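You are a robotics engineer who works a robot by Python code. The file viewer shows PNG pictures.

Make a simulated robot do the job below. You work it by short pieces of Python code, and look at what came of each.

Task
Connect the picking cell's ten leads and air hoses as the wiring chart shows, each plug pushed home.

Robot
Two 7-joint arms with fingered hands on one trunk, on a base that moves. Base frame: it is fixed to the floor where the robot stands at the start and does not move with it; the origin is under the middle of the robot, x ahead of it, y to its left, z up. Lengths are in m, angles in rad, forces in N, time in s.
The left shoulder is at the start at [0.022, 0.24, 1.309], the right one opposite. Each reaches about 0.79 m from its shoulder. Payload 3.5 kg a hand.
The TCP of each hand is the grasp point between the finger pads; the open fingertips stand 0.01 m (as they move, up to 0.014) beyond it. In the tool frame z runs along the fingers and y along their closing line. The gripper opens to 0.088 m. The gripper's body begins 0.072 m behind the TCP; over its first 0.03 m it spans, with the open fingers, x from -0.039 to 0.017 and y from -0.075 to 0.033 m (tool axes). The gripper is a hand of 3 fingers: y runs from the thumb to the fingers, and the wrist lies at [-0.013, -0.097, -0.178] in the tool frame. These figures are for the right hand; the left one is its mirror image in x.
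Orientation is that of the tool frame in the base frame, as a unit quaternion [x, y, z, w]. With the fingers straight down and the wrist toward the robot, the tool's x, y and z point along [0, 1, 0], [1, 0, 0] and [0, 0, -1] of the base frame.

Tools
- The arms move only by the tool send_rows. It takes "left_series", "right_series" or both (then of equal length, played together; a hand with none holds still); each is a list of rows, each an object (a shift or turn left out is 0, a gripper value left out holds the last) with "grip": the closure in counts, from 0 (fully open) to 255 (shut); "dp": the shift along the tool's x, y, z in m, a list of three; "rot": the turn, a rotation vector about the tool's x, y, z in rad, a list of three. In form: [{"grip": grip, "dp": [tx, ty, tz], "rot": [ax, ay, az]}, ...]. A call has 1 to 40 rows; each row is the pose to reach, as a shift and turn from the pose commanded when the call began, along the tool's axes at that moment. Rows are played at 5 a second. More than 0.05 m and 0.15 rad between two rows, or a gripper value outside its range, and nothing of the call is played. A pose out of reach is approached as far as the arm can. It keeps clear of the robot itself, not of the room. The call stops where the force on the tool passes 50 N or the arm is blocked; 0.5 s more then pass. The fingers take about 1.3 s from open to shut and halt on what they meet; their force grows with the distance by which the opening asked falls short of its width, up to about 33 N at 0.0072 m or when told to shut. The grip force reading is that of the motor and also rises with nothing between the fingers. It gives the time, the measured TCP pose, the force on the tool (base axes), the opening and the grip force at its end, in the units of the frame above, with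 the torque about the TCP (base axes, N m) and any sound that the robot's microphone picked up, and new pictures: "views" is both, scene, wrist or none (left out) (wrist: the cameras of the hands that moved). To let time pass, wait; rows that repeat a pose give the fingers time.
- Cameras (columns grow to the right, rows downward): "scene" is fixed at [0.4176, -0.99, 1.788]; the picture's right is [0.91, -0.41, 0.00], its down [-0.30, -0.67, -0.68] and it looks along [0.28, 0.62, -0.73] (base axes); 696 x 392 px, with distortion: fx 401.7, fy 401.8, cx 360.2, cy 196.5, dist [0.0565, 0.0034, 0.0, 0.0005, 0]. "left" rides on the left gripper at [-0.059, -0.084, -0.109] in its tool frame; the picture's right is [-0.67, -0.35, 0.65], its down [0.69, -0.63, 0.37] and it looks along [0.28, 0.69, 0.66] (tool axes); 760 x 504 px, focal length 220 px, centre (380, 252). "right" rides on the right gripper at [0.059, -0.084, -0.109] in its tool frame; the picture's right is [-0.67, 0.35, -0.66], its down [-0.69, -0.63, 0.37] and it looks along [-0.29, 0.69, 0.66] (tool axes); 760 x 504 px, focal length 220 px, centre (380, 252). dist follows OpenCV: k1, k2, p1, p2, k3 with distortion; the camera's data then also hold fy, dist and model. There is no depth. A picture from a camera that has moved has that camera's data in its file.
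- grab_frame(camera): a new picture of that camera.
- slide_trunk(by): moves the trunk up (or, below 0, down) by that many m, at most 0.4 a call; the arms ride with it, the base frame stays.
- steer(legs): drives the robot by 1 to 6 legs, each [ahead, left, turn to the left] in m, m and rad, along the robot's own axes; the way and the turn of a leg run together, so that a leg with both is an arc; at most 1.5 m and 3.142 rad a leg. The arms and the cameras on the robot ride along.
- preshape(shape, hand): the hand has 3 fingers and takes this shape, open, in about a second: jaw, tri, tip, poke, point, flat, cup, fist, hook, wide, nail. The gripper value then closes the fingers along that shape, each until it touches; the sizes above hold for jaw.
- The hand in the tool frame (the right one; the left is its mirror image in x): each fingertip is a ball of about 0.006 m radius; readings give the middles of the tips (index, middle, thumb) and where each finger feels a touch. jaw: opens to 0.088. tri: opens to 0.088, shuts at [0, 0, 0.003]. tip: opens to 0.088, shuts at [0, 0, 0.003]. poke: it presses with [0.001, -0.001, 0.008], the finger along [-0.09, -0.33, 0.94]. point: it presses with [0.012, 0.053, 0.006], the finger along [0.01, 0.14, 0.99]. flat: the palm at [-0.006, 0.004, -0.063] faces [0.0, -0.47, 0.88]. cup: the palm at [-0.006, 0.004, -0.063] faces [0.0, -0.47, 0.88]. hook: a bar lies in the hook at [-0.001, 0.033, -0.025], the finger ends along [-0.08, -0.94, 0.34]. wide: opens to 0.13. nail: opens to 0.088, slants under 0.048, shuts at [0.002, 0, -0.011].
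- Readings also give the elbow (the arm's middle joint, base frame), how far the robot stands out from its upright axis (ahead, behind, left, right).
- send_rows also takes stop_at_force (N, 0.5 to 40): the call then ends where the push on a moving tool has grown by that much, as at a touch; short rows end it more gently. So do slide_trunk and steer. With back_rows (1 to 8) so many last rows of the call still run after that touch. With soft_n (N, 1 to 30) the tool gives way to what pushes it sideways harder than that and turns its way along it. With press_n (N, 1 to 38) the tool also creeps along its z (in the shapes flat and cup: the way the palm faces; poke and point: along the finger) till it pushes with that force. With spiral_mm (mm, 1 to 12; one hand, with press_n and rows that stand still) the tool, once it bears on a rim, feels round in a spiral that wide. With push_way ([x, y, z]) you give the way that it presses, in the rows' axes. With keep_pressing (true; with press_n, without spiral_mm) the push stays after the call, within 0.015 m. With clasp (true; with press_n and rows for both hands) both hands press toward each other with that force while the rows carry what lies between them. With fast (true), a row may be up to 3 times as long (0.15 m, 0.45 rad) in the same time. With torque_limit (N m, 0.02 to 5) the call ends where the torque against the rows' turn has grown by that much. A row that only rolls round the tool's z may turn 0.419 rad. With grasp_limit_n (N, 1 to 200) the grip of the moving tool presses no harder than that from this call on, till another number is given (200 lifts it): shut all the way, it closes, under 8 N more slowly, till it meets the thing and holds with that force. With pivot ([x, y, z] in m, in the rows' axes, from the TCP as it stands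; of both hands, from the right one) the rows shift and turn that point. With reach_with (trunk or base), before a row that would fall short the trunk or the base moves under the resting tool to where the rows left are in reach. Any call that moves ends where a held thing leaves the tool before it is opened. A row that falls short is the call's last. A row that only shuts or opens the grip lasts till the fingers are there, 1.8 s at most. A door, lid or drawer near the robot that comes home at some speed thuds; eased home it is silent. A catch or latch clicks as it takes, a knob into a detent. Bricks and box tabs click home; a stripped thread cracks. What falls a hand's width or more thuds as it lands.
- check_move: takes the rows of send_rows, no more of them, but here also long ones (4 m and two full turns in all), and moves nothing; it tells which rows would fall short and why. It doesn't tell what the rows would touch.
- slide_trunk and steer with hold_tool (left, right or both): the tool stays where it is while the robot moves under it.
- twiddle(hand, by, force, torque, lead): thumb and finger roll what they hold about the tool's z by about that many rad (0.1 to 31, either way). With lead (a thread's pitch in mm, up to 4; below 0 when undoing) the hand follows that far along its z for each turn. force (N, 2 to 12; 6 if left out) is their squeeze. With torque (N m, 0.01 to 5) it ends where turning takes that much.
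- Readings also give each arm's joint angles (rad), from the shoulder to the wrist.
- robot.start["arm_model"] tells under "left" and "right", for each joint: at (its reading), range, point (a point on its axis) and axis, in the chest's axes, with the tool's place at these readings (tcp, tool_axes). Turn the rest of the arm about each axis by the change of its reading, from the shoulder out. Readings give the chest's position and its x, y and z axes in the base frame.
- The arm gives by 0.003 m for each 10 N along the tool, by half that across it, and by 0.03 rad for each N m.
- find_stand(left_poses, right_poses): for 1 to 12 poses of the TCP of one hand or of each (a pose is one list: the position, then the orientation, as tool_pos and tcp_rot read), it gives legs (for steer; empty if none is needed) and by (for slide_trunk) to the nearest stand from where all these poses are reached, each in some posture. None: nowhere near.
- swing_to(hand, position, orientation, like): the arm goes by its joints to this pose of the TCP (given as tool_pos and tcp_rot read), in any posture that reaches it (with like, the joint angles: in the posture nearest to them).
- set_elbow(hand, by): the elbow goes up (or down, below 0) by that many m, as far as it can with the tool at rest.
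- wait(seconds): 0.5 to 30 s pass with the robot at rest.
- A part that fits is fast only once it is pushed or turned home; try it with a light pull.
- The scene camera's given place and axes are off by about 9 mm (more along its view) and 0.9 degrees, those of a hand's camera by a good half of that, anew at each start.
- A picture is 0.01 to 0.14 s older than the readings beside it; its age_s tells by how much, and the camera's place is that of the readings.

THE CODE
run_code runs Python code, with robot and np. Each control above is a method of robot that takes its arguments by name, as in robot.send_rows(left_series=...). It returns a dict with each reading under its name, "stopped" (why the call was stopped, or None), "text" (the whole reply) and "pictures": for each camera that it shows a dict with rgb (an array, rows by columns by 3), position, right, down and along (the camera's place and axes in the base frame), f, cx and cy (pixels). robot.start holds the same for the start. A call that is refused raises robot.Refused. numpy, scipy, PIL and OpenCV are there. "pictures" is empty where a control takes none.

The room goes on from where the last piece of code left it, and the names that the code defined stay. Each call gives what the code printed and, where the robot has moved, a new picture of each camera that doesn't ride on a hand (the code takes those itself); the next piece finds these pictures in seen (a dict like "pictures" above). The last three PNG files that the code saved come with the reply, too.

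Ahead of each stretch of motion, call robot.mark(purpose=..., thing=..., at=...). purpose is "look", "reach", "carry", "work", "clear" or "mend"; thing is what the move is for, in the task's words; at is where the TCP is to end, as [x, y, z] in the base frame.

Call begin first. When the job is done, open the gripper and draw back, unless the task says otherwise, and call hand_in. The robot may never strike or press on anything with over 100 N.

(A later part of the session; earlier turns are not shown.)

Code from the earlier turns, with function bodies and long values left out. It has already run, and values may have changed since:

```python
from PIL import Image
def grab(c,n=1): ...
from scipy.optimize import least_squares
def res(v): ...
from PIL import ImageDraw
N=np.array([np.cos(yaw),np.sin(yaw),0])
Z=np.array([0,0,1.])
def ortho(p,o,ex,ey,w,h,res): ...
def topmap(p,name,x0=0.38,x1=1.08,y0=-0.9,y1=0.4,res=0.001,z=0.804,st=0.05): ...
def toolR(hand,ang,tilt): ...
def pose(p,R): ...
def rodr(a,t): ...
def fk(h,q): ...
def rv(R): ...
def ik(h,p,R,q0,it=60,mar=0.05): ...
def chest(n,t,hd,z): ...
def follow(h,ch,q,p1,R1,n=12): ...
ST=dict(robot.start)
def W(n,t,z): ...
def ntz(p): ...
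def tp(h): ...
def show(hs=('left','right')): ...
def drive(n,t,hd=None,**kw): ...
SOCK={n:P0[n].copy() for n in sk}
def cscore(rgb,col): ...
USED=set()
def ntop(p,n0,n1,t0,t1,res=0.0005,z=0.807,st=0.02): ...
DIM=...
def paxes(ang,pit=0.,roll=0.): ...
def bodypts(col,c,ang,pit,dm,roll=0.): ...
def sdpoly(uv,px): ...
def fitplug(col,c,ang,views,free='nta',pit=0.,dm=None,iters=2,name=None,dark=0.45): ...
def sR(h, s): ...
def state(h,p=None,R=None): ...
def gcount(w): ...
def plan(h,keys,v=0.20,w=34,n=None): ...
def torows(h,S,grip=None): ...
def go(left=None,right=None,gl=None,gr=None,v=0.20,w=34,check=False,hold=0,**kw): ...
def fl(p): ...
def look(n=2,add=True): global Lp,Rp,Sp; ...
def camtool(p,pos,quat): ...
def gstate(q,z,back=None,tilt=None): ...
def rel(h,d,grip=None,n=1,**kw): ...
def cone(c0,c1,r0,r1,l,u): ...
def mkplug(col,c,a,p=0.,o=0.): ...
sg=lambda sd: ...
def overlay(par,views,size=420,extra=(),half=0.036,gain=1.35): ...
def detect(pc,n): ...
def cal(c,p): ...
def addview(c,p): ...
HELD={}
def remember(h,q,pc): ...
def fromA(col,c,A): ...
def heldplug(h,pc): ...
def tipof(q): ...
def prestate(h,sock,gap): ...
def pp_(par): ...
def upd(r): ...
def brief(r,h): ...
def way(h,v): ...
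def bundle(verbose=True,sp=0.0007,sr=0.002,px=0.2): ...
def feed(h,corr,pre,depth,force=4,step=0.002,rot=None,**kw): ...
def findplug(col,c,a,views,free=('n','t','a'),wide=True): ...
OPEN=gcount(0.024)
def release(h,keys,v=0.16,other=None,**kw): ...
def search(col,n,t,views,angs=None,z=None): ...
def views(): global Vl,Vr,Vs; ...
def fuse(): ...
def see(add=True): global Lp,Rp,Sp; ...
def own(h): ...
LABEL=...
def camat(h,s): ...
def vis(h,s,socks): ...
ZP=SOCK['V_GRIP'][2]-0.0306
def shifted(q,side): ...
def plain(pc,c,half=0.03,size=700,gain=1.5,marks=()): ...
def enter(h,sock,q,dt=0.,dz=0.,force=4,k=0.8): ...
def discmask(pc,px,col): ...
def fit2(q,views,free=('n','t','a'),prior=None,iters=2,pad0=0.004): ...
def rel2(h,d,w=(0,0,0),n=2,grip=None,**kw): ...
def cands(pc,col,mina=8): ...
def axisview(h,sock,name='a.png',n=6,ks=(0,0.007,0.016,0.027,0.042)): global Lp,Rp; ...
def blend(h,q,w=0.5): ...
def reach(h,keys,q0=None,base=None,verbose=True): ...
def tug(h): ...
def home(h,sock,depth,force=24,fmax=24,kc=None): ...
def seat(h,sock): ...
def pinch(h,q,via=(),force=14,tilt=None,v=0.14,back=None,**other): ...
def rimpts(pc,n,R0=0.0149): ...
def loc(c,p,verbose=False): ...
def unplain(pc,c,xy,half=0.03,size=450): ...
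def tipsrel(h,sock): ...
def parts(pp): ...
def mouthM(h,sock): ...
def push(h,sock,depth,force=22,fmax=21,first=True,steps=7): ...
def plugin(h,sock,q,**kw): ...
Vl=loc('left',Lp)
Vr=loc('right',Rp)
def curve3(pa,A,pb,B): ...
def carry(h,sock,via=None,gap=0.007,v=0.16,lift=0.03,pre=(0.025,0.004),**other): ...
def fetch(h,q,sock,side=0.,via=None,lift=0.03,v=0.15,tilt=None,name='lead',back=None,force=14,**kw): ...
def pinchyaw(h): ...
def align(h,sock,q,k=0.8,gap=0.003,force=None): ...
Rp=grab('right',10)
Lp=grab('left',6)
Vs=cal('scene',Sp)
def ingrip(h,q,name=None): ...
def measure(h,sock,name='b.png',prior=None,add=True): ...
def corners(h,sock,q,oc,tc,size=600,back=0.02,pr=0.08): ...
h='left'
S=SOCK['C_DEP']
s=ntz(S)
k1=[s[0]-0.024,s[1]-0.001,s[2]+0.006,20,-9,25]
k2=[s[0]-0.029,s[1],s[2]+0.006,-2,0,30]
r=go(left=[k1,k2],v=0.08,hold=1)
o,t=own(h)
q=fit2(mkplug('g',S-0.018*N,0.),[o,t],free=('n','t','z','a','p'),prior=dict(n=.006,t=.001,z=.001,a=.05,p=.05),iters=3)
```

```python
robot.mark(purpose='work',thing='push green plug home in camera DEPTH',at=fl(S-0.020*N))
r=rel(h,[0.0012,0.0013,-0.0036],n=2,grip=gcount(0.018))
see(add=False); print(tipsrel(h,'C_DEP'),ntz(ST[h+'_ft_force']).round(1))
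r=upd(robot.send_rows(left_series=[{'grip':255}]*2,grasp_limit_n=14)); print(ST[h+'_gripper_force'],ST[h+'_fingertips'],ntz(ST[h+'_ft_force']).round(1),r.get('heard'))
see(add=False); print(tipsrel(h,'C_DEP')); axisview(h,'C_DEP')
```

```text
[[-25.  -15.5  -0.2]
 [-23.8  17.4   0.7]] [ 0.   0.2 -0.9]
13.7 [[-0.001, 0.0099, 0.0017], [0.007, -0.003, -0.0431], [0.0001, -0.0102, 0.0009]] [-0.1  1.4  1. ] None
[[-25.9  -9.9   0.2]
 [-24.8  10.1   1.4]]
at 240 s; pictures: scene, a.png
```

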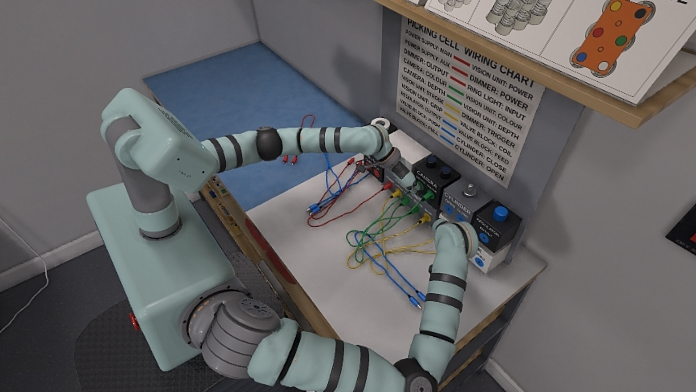

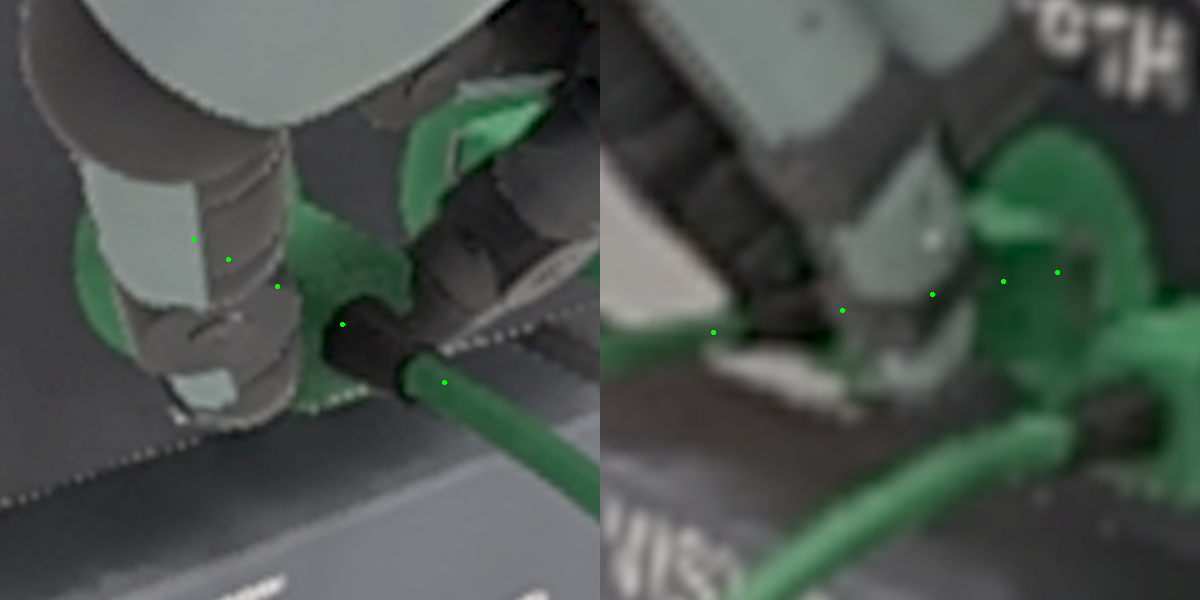

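```python
q3,hd=push(h,'C_DEP',0.008)
```

```text
step 0 F [-10.6  -0.6   0.1] M [ 0.   -0.04  0.01] gf 22.3 tips [-0.0012, 0.0097, 0.0023] [-0.0022, -0.0106, 0.0022] gap 23.9 None None
 step 1 F [-11.6  -1.    0.8] M [0.01 0.01 0.01] gf 21.9 tips [-0.0009, 0.0097, 0.0018] [-0.0035, -0.0099, 0.0018] gap 19.2 None snap
seat [-13.6   1.6   0.4] 0.115
at 242 s; pictures: scene, c.png
```

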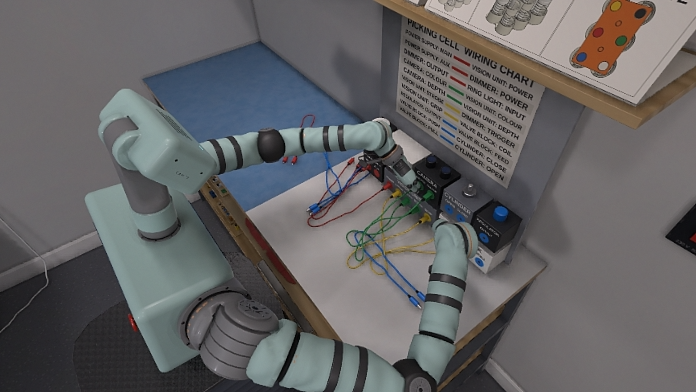

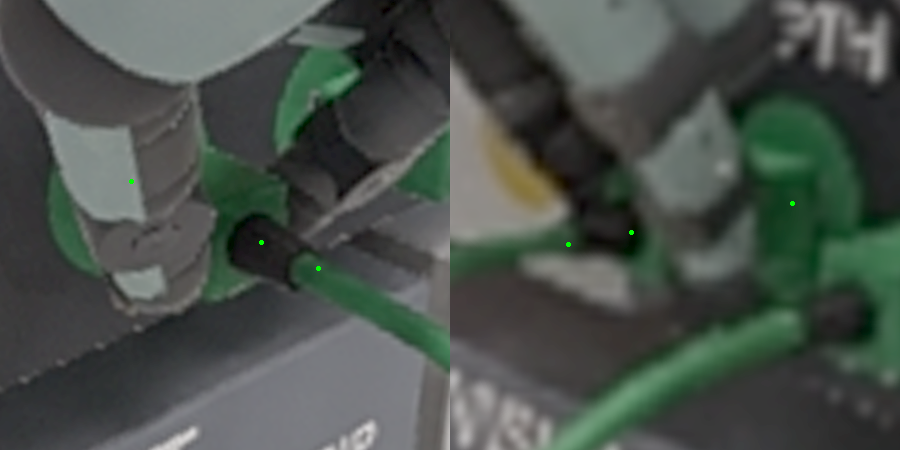

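```python
tug(h); USED.add('C_DEP')
see(add=False)
ntop(Vs,0.40,0.84,-0.88,0.05,res=0.0008,st=0.05).save('a.png')
ntop(Vr,0.55,0.84,-0.85,-0.45,res=0.0005,st=0.02).save('b.png')
Image.fromarray(np.hstack([Lp['rgb'],Rp['rgb']])).save('c.png')
```

```text
pull [ 3.2 -1.5  0.4] None
at 243 s; pictures: scene, a.png, b.png, c.png
```

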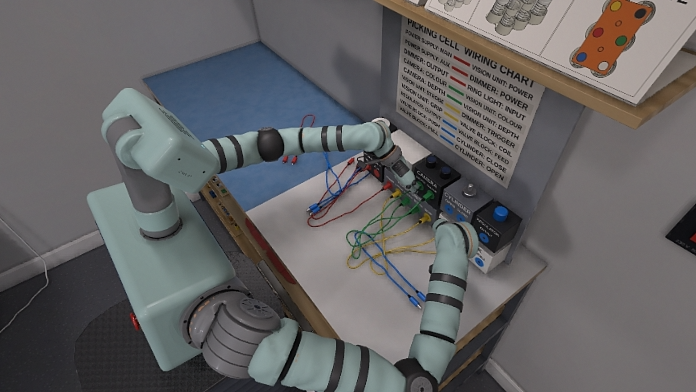

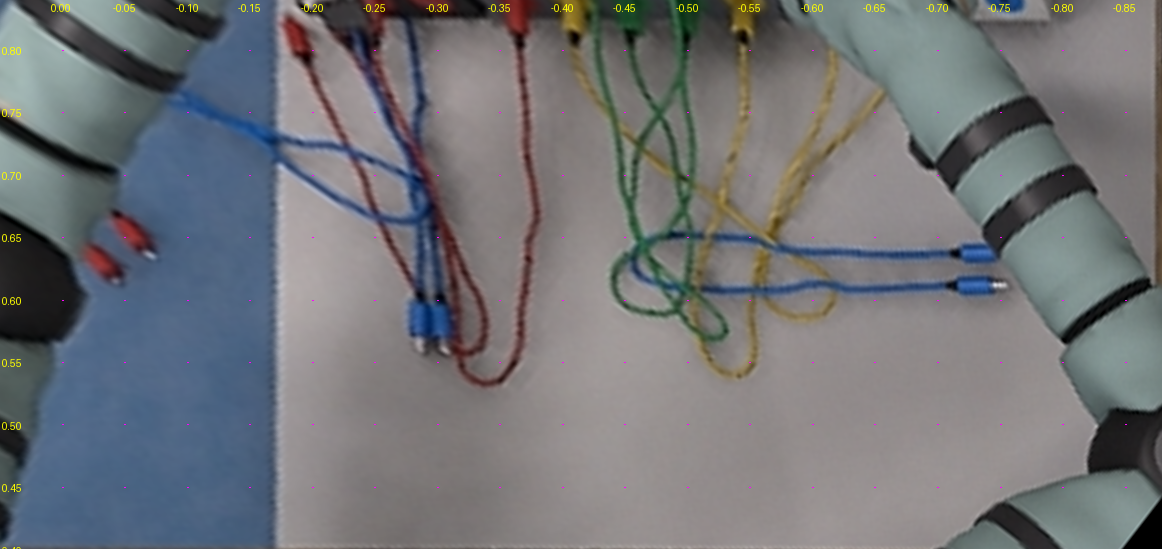

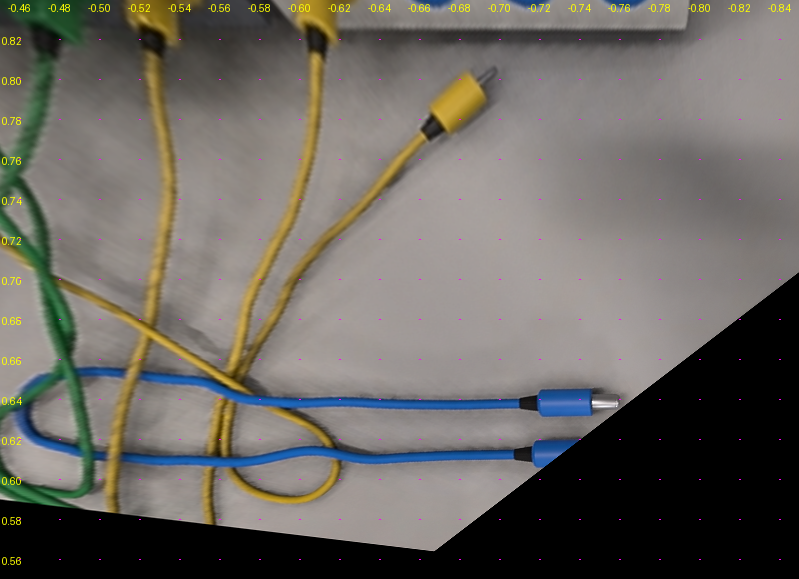

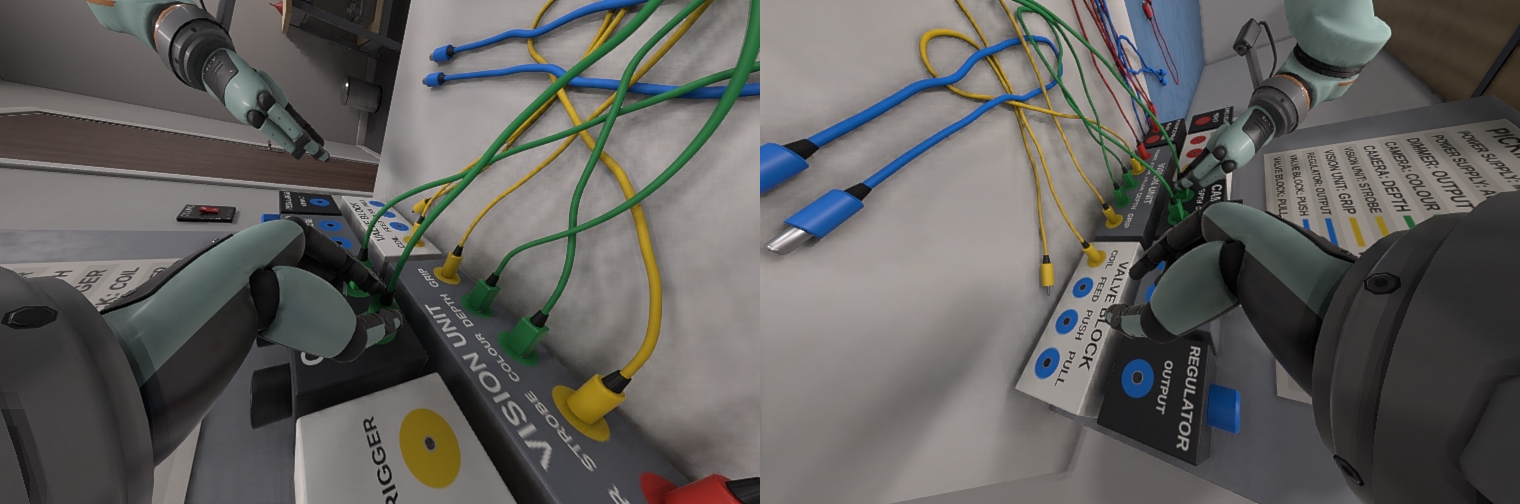

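```python
q=findplug('y',W(0.788,-0.679,ZP),np.radians(-43),[Vr]); print(pp_(q)); qY=q
p,R=tp('right'); res=0.0002
im=Image.fromarray(ortho(Vr,p+R@np.array([0.002,-0.06,-0.10]),R[:,1],R[:,2],650,600,res)); d=ImageDraw.Draw(im)
for y in np.arange(-0.06,0.07,0.01):
    d.text(((y+0.06)/res,2),f'{y*1000:.0f}',fill=(255,255,0))
    for z in np.arange(-0.1,0.02,0.01): d.ellipse([(y+0.06)/res-1,(z+0.1)/res-1,(y+0.06)/res+1,(z+0.1)/res+1],fill=(255,0,255))
for z in np.arange(-0.1,0.02,0.01): d.text((2,(z+0.1)/res),f'{z*1000:.0f}',fill=(255,255,0))
im.save('a.png'); print(ST['right_fingertips'])
```

```text
n 0.7888 t -0.6779 z 0.8060 a -46.1 p 0.0 o 0.0 rms 0.063 nv 1
[[0.0003, 0.018, 0.0026], [-0.0083, -0.0029, -0.0406], [-0.0002, -0.0185, 0.0023]]
at 243 s; pictures: a.png
```

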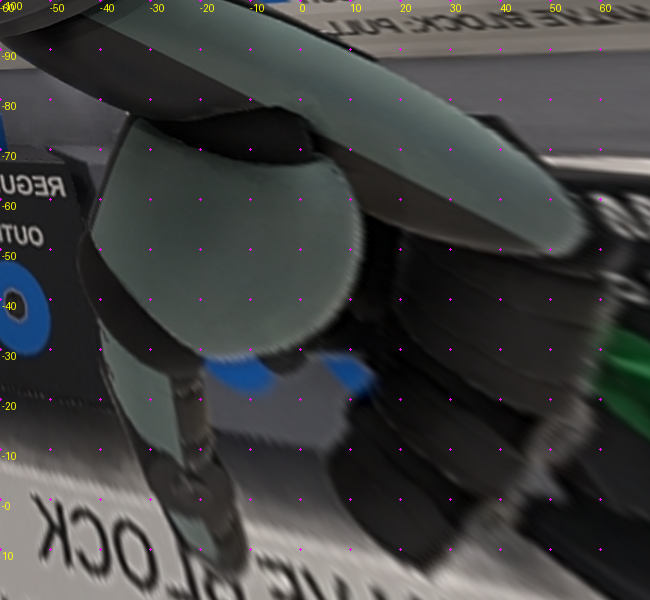

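```python
g=gstate(qY,0.862,back=0.016); g[4]=14
g2=gstate(qY,0.8145); g2[4]=14
reach('right',[g,g2]); 
robot.mark(purpose='clear',thing='green plug in camera DEPTH; right hand to the loose yellow plug',at=fl(W(0.735,-0.27,0.945)))
r=release('left',[[0.765,-0.44,0.985,2,0,30],[0.735,-0.27,0.945,12,0,30]],other=dict(right=[g],gr=gcount(0.022)),hold=1); print(r['stopped'],r.get('heard')); show()
see(); q=findplug('y',qY['c'],qY['a'],[Vr]); print(pp_(q),ST['right_fingertips'])
overlay(q,[Vr],size=500,half=0.06).save('a.png'); Image.fromarray(np.hstack([Lp['rgb'],Rp['rgb']])).save('c.png')
```

```text
[  0.778  -0.666   0.862 -46.071  14.     32.   ] err 0.0 q [ 0.71  0.58 -0.45  1.61  0.63 -1.03  0.11] elbow [ 0.38 -0.85  0.94]
[  0.784  -0.673   0.814 -46.071  14.     32.   ] err 0.1 q [ 0.69  0.55 -0.49  1.48  0.55 -0.85  0.05] elbow [ 0.38 -0.84  0.93]
None None
left ntz [ 0.7365 -0.2696  0.9448] F [-0.2  1.2 -0.5] w 0.0246 gf 0.0 elb [ 0.4  -0.02  1.08] q [ 1.03  1.07 -0.76  1.66  1.68 -1.04 -0.56]
right ntz [ 0.7781 -0.6652  0.8628] F [-0.2  0.1 -0.1] w 0.0224 gf 0.0 elb [ 0.38 -0.84  0.94] q [ 0.71  0.57 -0.45  1.61  0.62 -1.02  0.11]
base [ 0.135 -0.48 ] 12.4 chest z 1.1462 t 248.2 stopped None
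n 0.7884 t -0.6781 z 0.8060 a -46.4 p 0.0 o 0.0 rms 0.062 nv 1 [[0.0001, 0.0169, 0.0029], [-0.0083, -0.0029, -0.0406], [0.0002, -0.0179, 0.0012]]
at 248 s; pictures: scene, a.png, c.png
```

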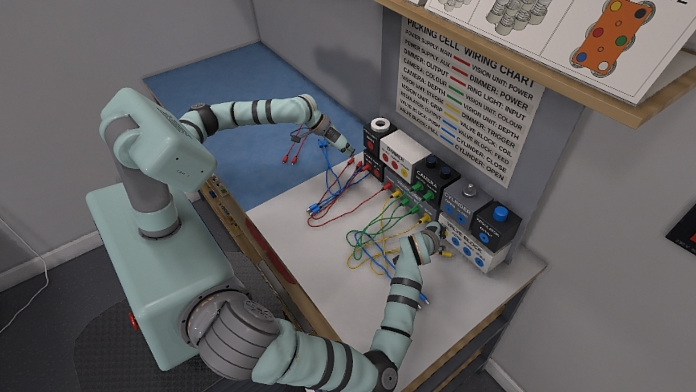

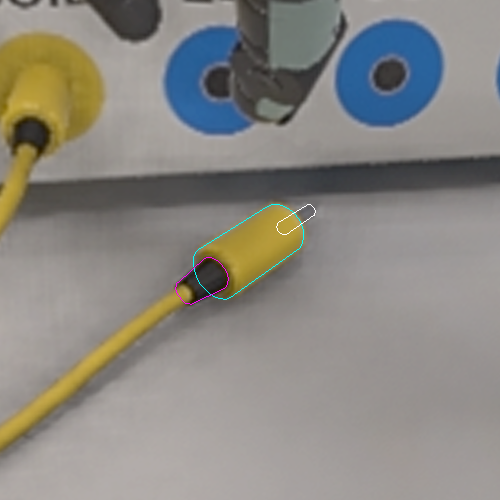

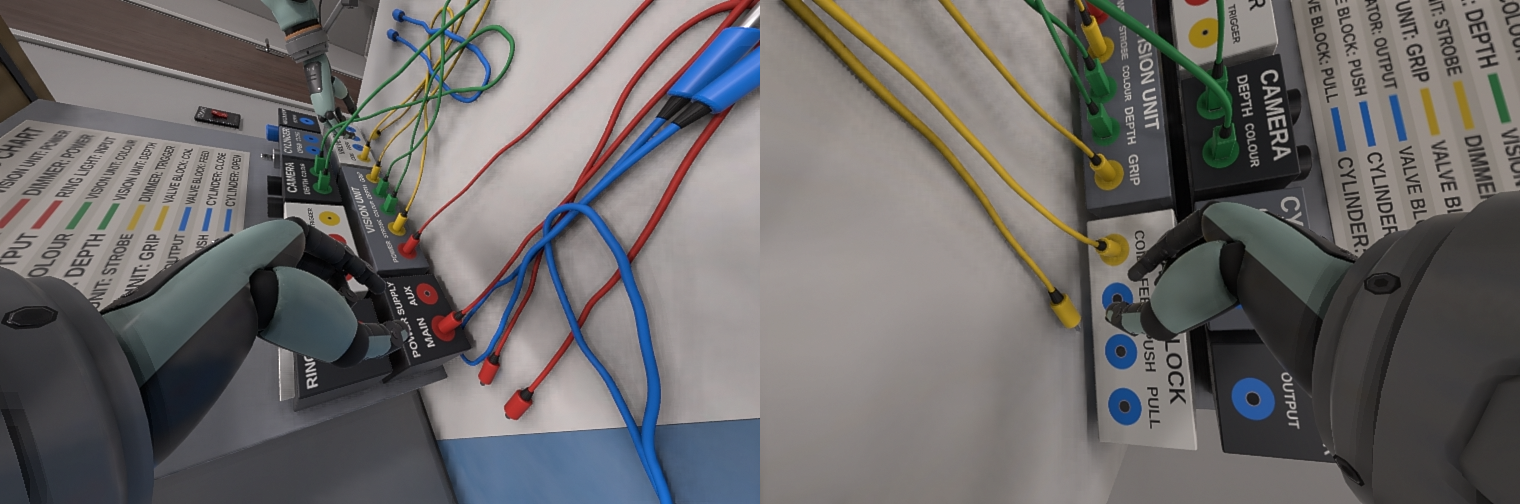

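```python
h='right'; robot.mark(purpose='reach',thing='yellow lead plug (ease it clear of the COIL plug)',at=fl(shifted(q,-0.022)['c']))
def K(side,z,roll,back=0.007,tilt=None):
    g=gstate(shifted(q,side),z,back=back,tilt=tilt); g[4]=roll; return g
r=go(right=[K(0,0.835,14),K(-0.001,0.817,14),K(-0.007,0.8135,7),K(-0.015,0.8118,0),K(-0.026,0.8115,0)],v=0.07,w=22,hold=1); print(r['stopped'],ntz(ST[h+'_ft_force']).round(1),ST.get(h+'_touch'),r.get('heard'))
see(add=False); q1=findplug('y',shifted(q,-0.021)['c'],q['a'],[Vr]); print(pp_(q1),state(h).round(4),ST['right_fingertips'])
overlay(q1,[Vr],size=500,half=0.05).save('a.png')
```

```text
None [ 0.3  0.2 -0.1] None None
n 0.7707 t -0.6927 z 0.8060 a -57.5 p 0.0 o 0.0 rms 0.075 nv 1 [  0.765   -0.6909   0.8119 -46.5365  -0.2892  32.1873] [[0.0001, 0.0169, 0.0029], [-0.0083, -0.0029, -0.0406], [0.0002, -0.0179, 0.0012]]
at 251 s; pictures: scene, a.png
```

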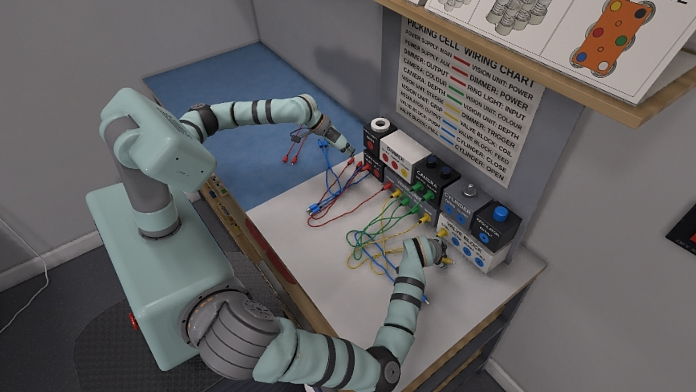

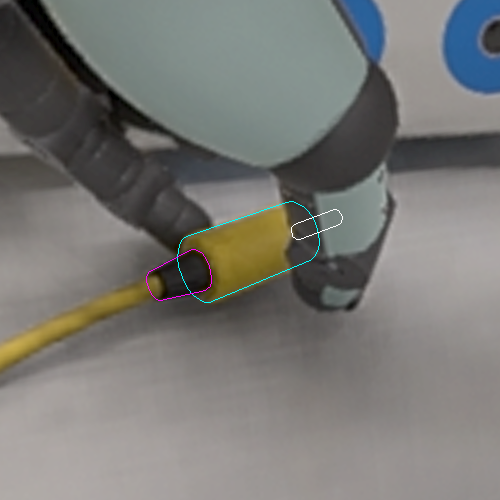

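```python
q=dict(q1); q['a']=np.radians(-58.5); qs=shifted(q,-0.003)
g=gstate(qs,0.8105); r=go(right=[g],v=0.05,w=22); f=ntz(ST[h+'_ft_force']); print(f.round(1),state(h).round(4))
if f[2]<2.5: r=upd(robot.send_rows(**{h+'_series':[{}]*2},press_n=2.5,push_way=way(h,-Z))); print('pressed',state(h)[2].round(4),ntz(ST[h+'_ft_force']).round(1),ST.get(h+'_touch'))
r=upd(robot.send_rows(**{h+'_series':[{'grip':255}]*3},grasp_limit_n=14)); ft=ST[h+'_fingertips']; print('shut',ST[h+'_gripper_force'],ft[::2],ST.get(h+'_touch'),r['stopped'])
q2=ingrip(h,q,name='a.png')
s1=prestate(h,'D_TRG',0.010); print(s1)
reach('right',[[0.73,-0.68,0.88,-48,0,32],[0.665,-0.58,0.965,-22,0,32],[0.70,-0.46,0.965,-3,0,32],s1])
```

```text
[ 1.2 -1.1 -0.1] [  0.7645  -0.6878   0.8097 -58.3318  -0.0206  31.8824]
pressed 0.8094 [-0.   0.8  3. ] [[0.0018, 0.0184, 0.01], None, [0.0038, -0.0195, 0.0106]]
shut 13.9 [[0.0005, 0.0112, 0.0043], [-0.0006, -0.0104, 0.0022]] [[0.0009, 0.0091, 0.0062], None, [0.0006, -0.0052, 0.001]] None
in grip n 0.7685 t -0.6935 z 0.8060 a -58.3 p 0.0 o 0.0 rms 0.105 nv 1 tool [-0.004   0.0001  0.0074]
[ 0.77898656 -0.44552957  0.9403798  -0.07942389  0.06539548 31.92767748]
[  0.73  -0.68   0.88 -48.     0.    32.  ] err 0.2 q [ 0.72  0.59 -0.43  1.77  0.81 -1.51  0.22] elbow [ 0.39 -0.85  0.95]
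[  0.665  -0.58    0.965 -22.      0.     32.   ] err 0.0 q [ 0.85  0.61 -0.47  2.03  1.22 -1.71  0.14] elbow [ 0.42 -0.84  0.97]
[ 0.7   -0.46   0.965 -3.     0.    32.   ] err 0.0 q [ 1.06  0.37 -0.57  1.66  1.27 -1.52 -0.25] elbow [ 0.46 -0.76  0.99]
[ 0.779 -0.446  0.94  -0.079  0.065 31.928] err 0.0 q [ 1.2   0.26 -0.53  1.18  1.31 -1.31 -0.66] elbow [ 0.48 -0.71  1.02]
at 254 s; pictures: scene, a.png
```

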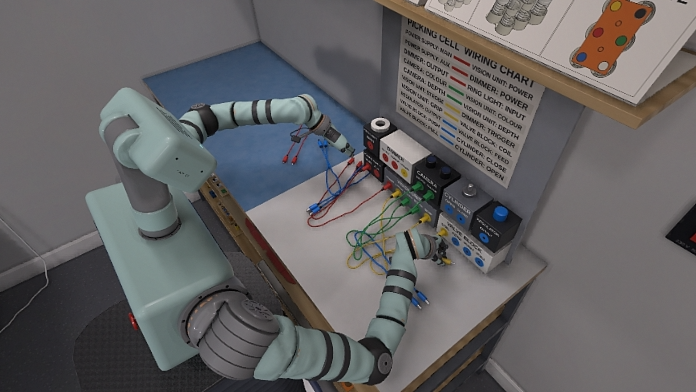

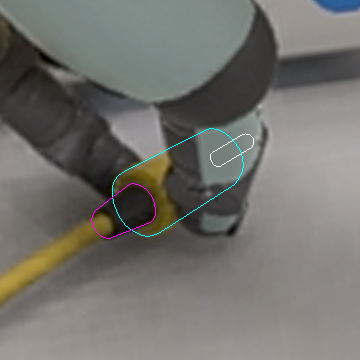

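```python
sock='D_TRG'; robot.mark(purpose='carry',thing='yellow lead plug to '+LABEL[sock],at=fl(SOCK[sock]-0.035*N))
r=carry(h,sock,via=[[0.725,-0.675,0.90,-48,0,32],[0.675,-0.58,0.968,-22,0,32],[0.705,-0.465,0.965,-3,0,32]],gap=0.010,v=0.14)
q=measure(h,sock); axisview(h,sock)
```

```text
carried [ 0.7799 -0.4455  0.9391 -0.1246  0.0449 31.769 ] [-0.1  0.4  0.7] [[-0.0005, 0.0088, 0.0038], [0.0038, -0.0112, 0.0031]] 5.8 None None
pred n 0.7866 t -0.4465 z 0.9345 a 0.0 p -0.2 o -0.1 rms 0.000 nv  tip [-9.7 -1.  -1.8] ns 8 13 pinch yaw -11.5
fit  n 0.7856 t -0.4477 z 0.9342 a -7.0 p 6.7 o -0.1 rms 0.286 nv 2 tip [-11.1  -5.3   0.9]
at 260 s; pictures: scene, b.png, a.png
```

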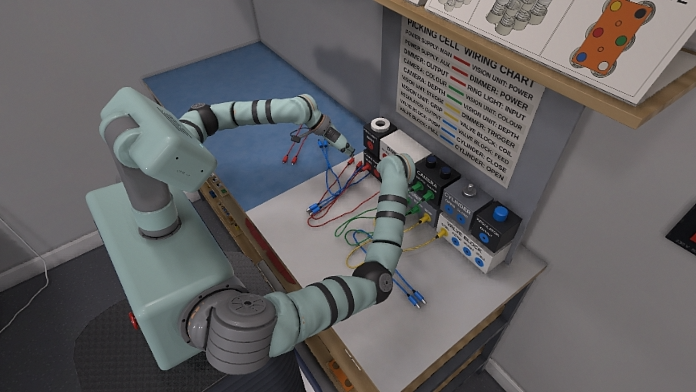

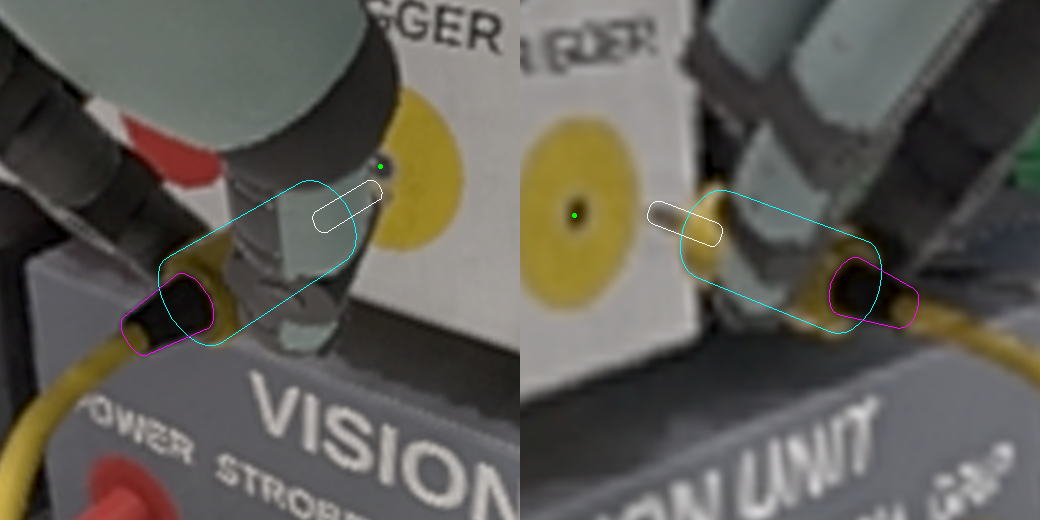

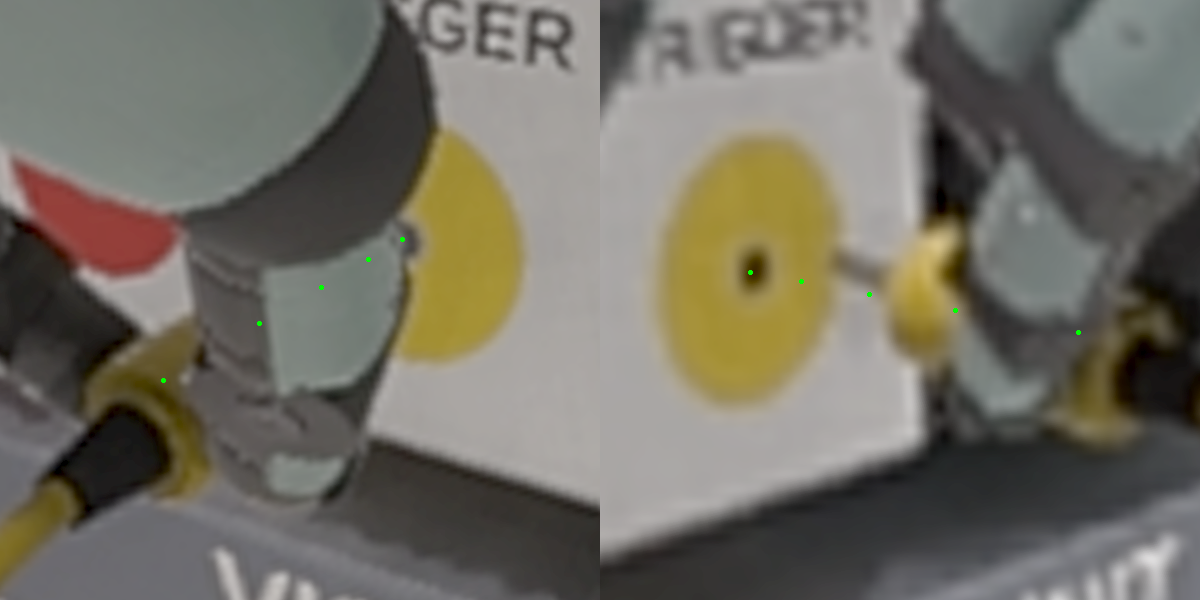

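```python
o,t=own(h)
for a0 in (-7,-11.5,-15):
    q0=dict(q); q0['a']=np.radians(a0)
    qq=fit2(q0,[o,t],free=('n','t','z','a','p'),prior=dict(n=.002,t=.002,z=.002,a=.04,p=.15),iters=3); print(pp_(qq),(1000*ntz(tipof(qq)-SOCK[sock])).round(1))
print(tipsrel(h,sock))
overlay(qq,[o,t],size=600,extra=[SOCK[sock]],half=0.036).save('b.png')
```

```text
n 0.7860 t -0.4459 z 0.9358 a 3.6 p 11.3 o -0.1 rms 0.269 nv 2 [-10.9   1.1   4.5]
n 0.7859 t -0.4456 z 0.9359 a 4.6 p 11.8 o -0.1 rms 0.268 nv 2 [-11.    1.8   4.8]
n 0.7858 t -0.4455 z 0.9359 a 5.4 p 12.1 o -0.1 rms 0.272 nv 2 [-11.1   2.2   5. ]
[[-39.5   8.   -0.3]
 [-43.5 -12.   -1.9]]
at 260 s; pictures: b.png
```

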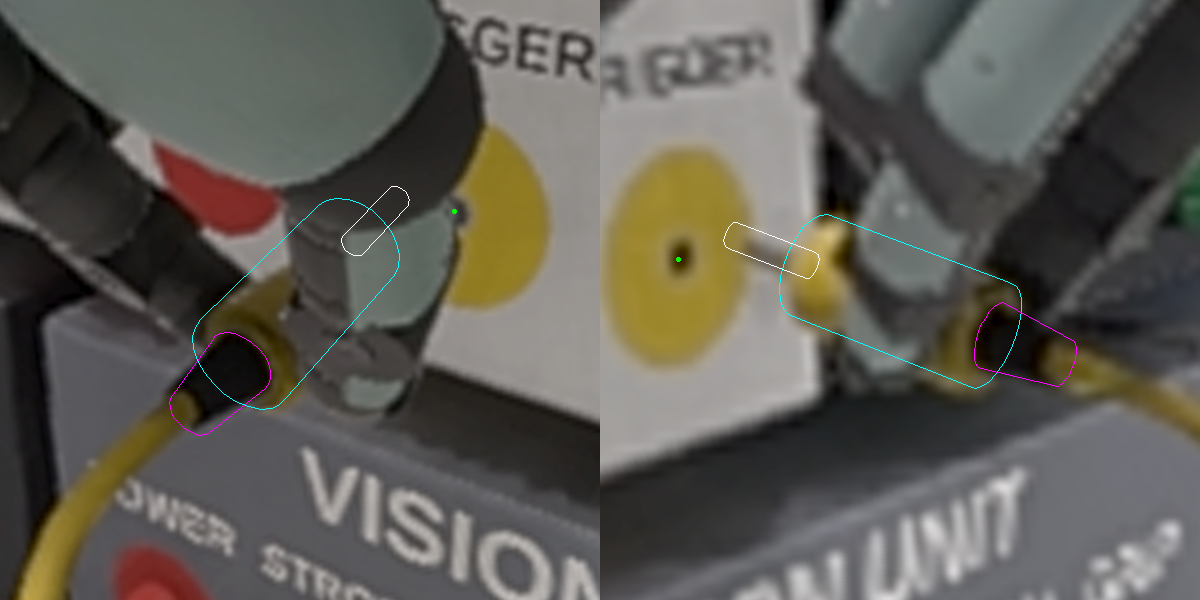

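```python
def unview(pc,c,xy,size,half):
    v=c-pc['position'];dist=np.linalg.norm(v);v/=dist;ex=np.cross(v,Z);ex/=np.linalg.norm(ex);ey=np.cross(v,ex);res=2*half/size
    X=c-half*ex-half*ey+xy[0]*res*ex+xy[1]*res*ey; d=X-pc['position']; return pc['position'],d/np.linalg.norm(d)
def manfit(h,q0,obs,c,size,half,wt=1.):
    """obs: (view, s along the axis from the body centre, (x,y))"""
    P,R=tp(h); ft=np.array(ST[h+'_fingertips']); mid=P+R@((ft[0]+ft[2])/2); rays=[(unview(pc,c,xy,size,half),s_) for pc,s_,xy in obs]
    def f(x):
        cc=W(*x[:3]); d,l,u=paxes(x[3],x[4]); out=[]
        for (o_,r_),s_ in rays: e=cc+d*s_-o_; out+=list(1000*(e-r_*(e@r_)))
        out.append(wt*1000*(mid-cc)@l); return np.array(out)
    s_=least_squares(f,[q0['n'],q0['t'],q0['z'],q0['a'],q0['p']],x_scale=[.001,.001,.001,.03,.03]); x=s_.x
    q=mkplug(q0['col'],W(*x[:3]),x[3],x[4]); q['rms']=float(np.sqrt(np.mean(s_.fun**2))); print(s_.fun.round(1)); return q
qm=manfit(h,qq,[(o,-0.0228,(185,403)),(o,-0.013,(240,358)),(t,0.025,(142,238)),(t,0.013,(215,268)),(t,-0.0228,(455,358))],qq['c'],600,0.036)
print(pp_(qm),(1000*ntz(tipof(qm)-SOCK[sock])).round(1))
overlay(qm,[o,t],size=600,extra=[SOCK[sock]],half=0.036).save('b.png')
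```

```text
[ 0.2 -0.2 -0.1  0.4 -0.2  0.1 -0.1 -0.1 -0.1 -0.1 -0.2  0.1 -0.1 -0.1
  0.  -0.8]
n 0.7867 t -0.4466 z 0.9358 a -0.0 p 9.6 o 0.0 rms 0.255 nv  [-10.   -1.2   3.7]
at 260 s; pictures: b.png
```

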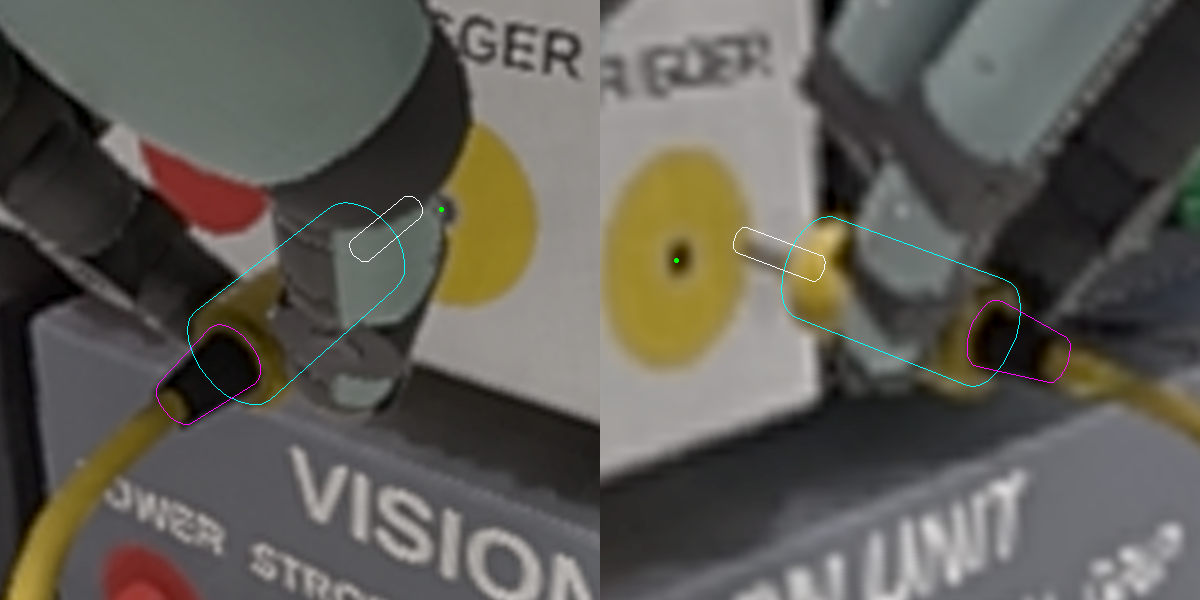

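```python
robot.mark(purpose='work',thing='plug into '+LABEL[sock],at=fl(SOCK[sock]-0.018*N))
r=align(h,sock,qm,k=0.85,gap=0.003)
see(add=False); o,t=own(h); q0=heldplug(h,o); print(pp_(q0),(1000*ntz(tipof(q0)-SOCK[sock])).round(1),tipsrel(h,sock))
overlay(q0,[o,t],size=600,extra=[SOCK[sock]],half=0.030).save('b.png')
```

```text
F [-0.2  0.2 -0.5] M [ 0.   -0.03  0.03] gf 5.6 [[0.0003, 0.0102, 0.005], [-0.0015, -0.0114, 0.002]]  HEARD None
n 0.7935 t -0.4456 z 0.9358 a 0.1 p 1.8 o 0.4 rms 0.000 nv  [-2.9 -0.1  0.4] [[-33.   10.4  -1.2]
 [-32.6 -11.2   2.2]]
at 262 s; pictures: scene, b.png
```

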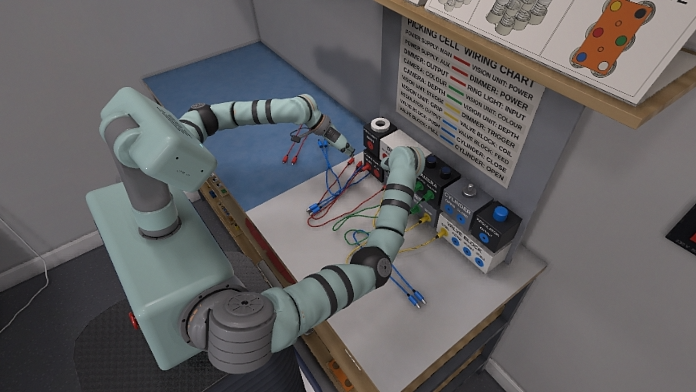

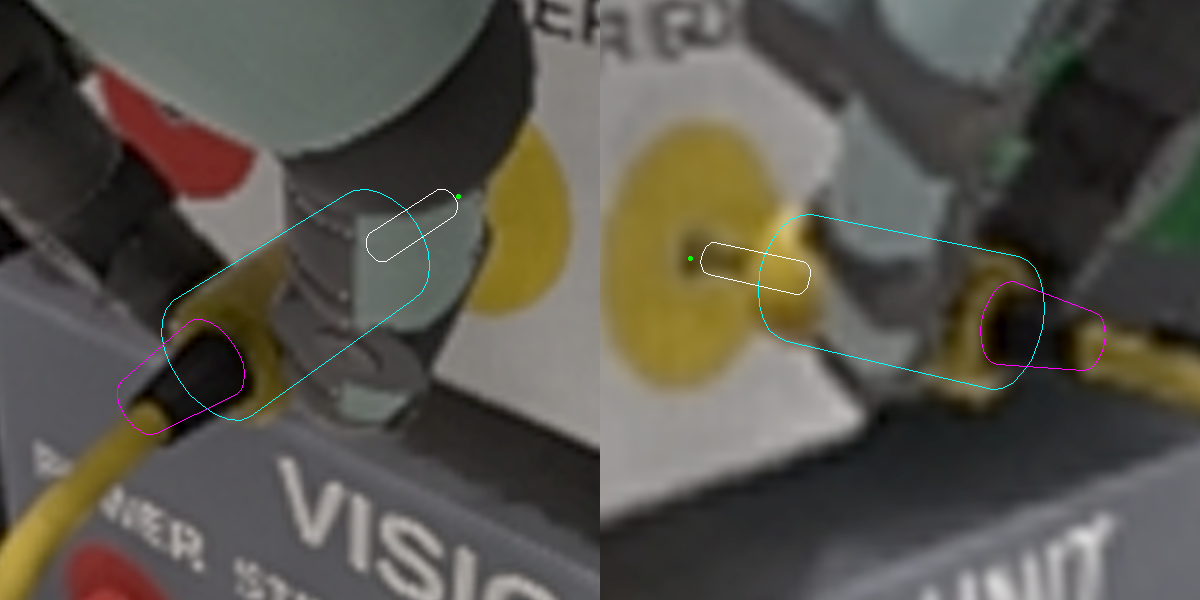

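```python
qm=manfit(h,q0,[(o,-0.0228,(147,417)),(o,-0.013,(215,368)),(t,0.025,(106,255)),(t,0.013,(180,270)),(t,-0.0228,(487,353))],q0['c'],600,0.030)
print(pp_(qm),(1000*ntz(tipof(qm)-SOCK[sock])).round(1))
q2,dep=enter(h,sock,qm); o,t=own(h); q0=heldplug(h,o); print(dep,(1000*ntz(tipof(q0)-SOCK[sock])).round(1),tipsrel(h,sock))
overlay(q0,[o,t],size=600,extra=[SOCK[sock]],half=0.030).save('b.png')
```

```text
[ 0.1 -0.1 -0.1  0.3  0.   0.3  0.4  0.4  0.3 -0.8 -0.8 -0.6  0.1  0.1
  0.  -0.4]
n 0.7940 t -0.4452 z 0.9355 a 2.1 p 4.5 o 0.0 rms 0.391 nv  [-2.4  1.1  1.3]
fed [-0.  -0.2 -0.6] stopped in row 8 (ri None
pred n 0.8008 t -0.4457 z 0.9358 a 0.4 p 0.7 o -0.3 rms 0.000 nv  tip [ 4.5 -0.1 -0.1] ns 9 14 pinch yaw -3.7
fit  n 0.8001 t -0.4464 z 0.9365 a -0.0 p 3.6 o -0.3 rms 0.151 nv 2 tip [ 3.8 -1.   1.9]
0.0037877827607095877 [ 4.5 -0.1 -0.1] [[-25.9  10.    1.1]
 [-27.2 -11.3   3.1]]
at 265 s; pictures: scene, b.png
```

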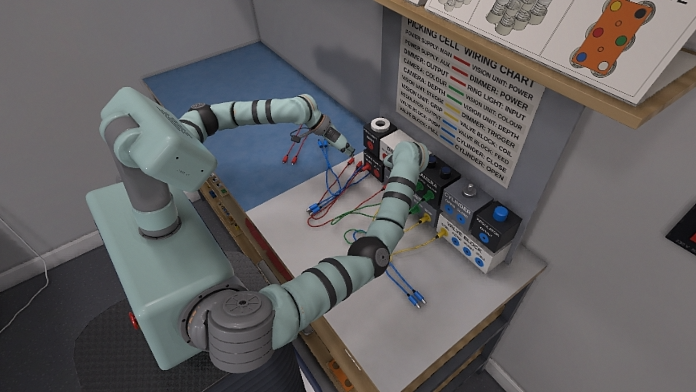

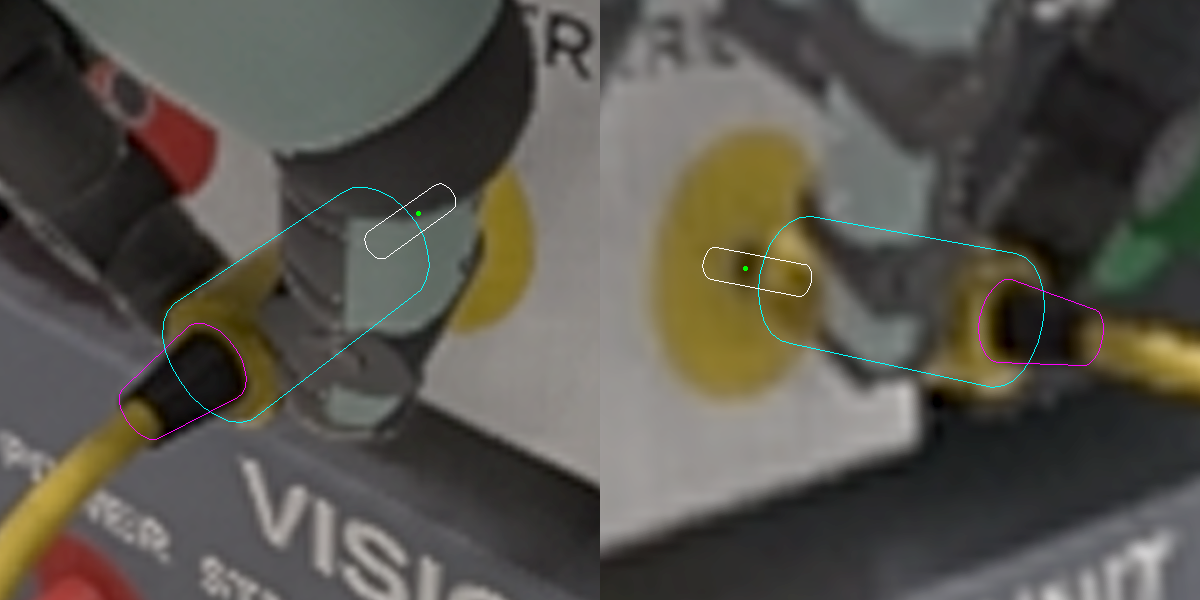

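```python
q3,hd=push(h,sock,dep)
```

```text
step 0 F [-5.7  0.9  0. ] M [ 0.   -0.05  0.04] gf 22.1 tips [0.0001, 0.0103, 0.0041] [0.0023, -0.0096, 0.0022] gap 24.3 None None
 step 1 F [-10.5   0.8   0. ] M [-0.05  0.03  0.01] gf 21.8 tips [0.001, 0.0096, 0.0035] [0.0025, -0.0105, 0.002] gap 20.8 None None
 step 2 F [-12.3   1.6  -0.5] M [ 0.01 -0.01 -0.02] gf 22.0 tips [-0.0001, 0.0102, 0.0043] [0.0028, -0.0092, 0.0019] gap 16.3 None snap
seat [-13.4  -1.2   0.1] 0.143
at 268 s; pictures: scene, c.png
```

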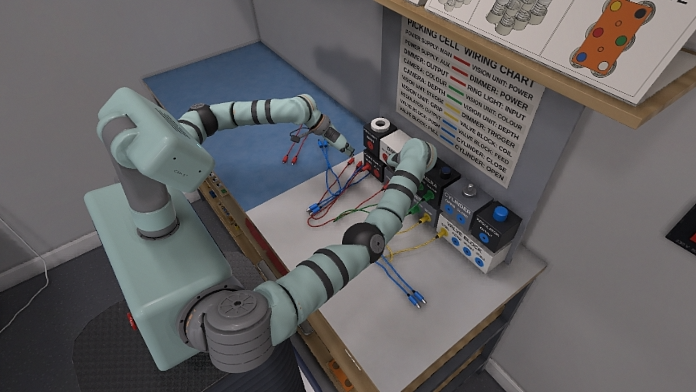

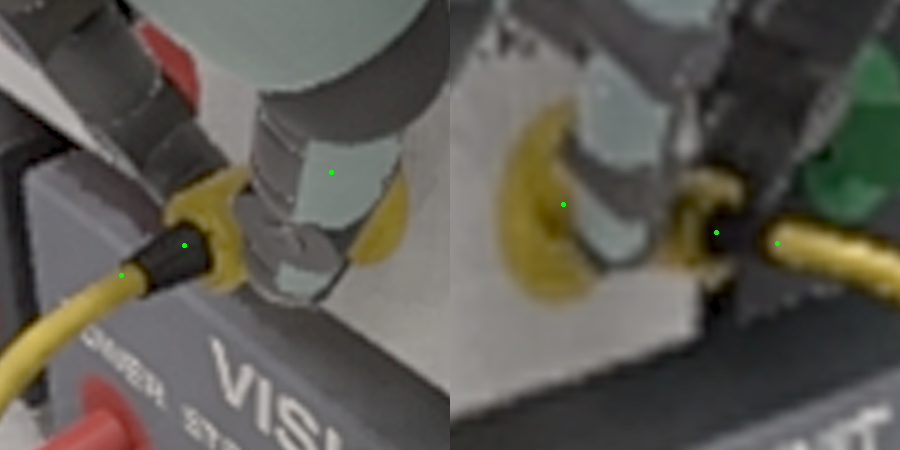

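```python
tug(h); USED.add(sock)
Lp=grab('left',8); Rp=grab('right',4); Sp=grab('scene',4); views()
ntop(Vl,0.55,0.86,-0.40,-0.10,res=0.0003,st=0.02).save('a.png')
Image.fromarray(Lp['rgb'][0:440,420:760]).resize((1020,1320),Image.BICUBIC).save('b.png')
Image.fromarray(np.hstack([Lp['rgb'],Rp['rgb']])).save('c.png')
```

```text
pull [6.1 0.7 0.5] None
at 269 s; pictures: scene, a.png, b.png, c.png
```

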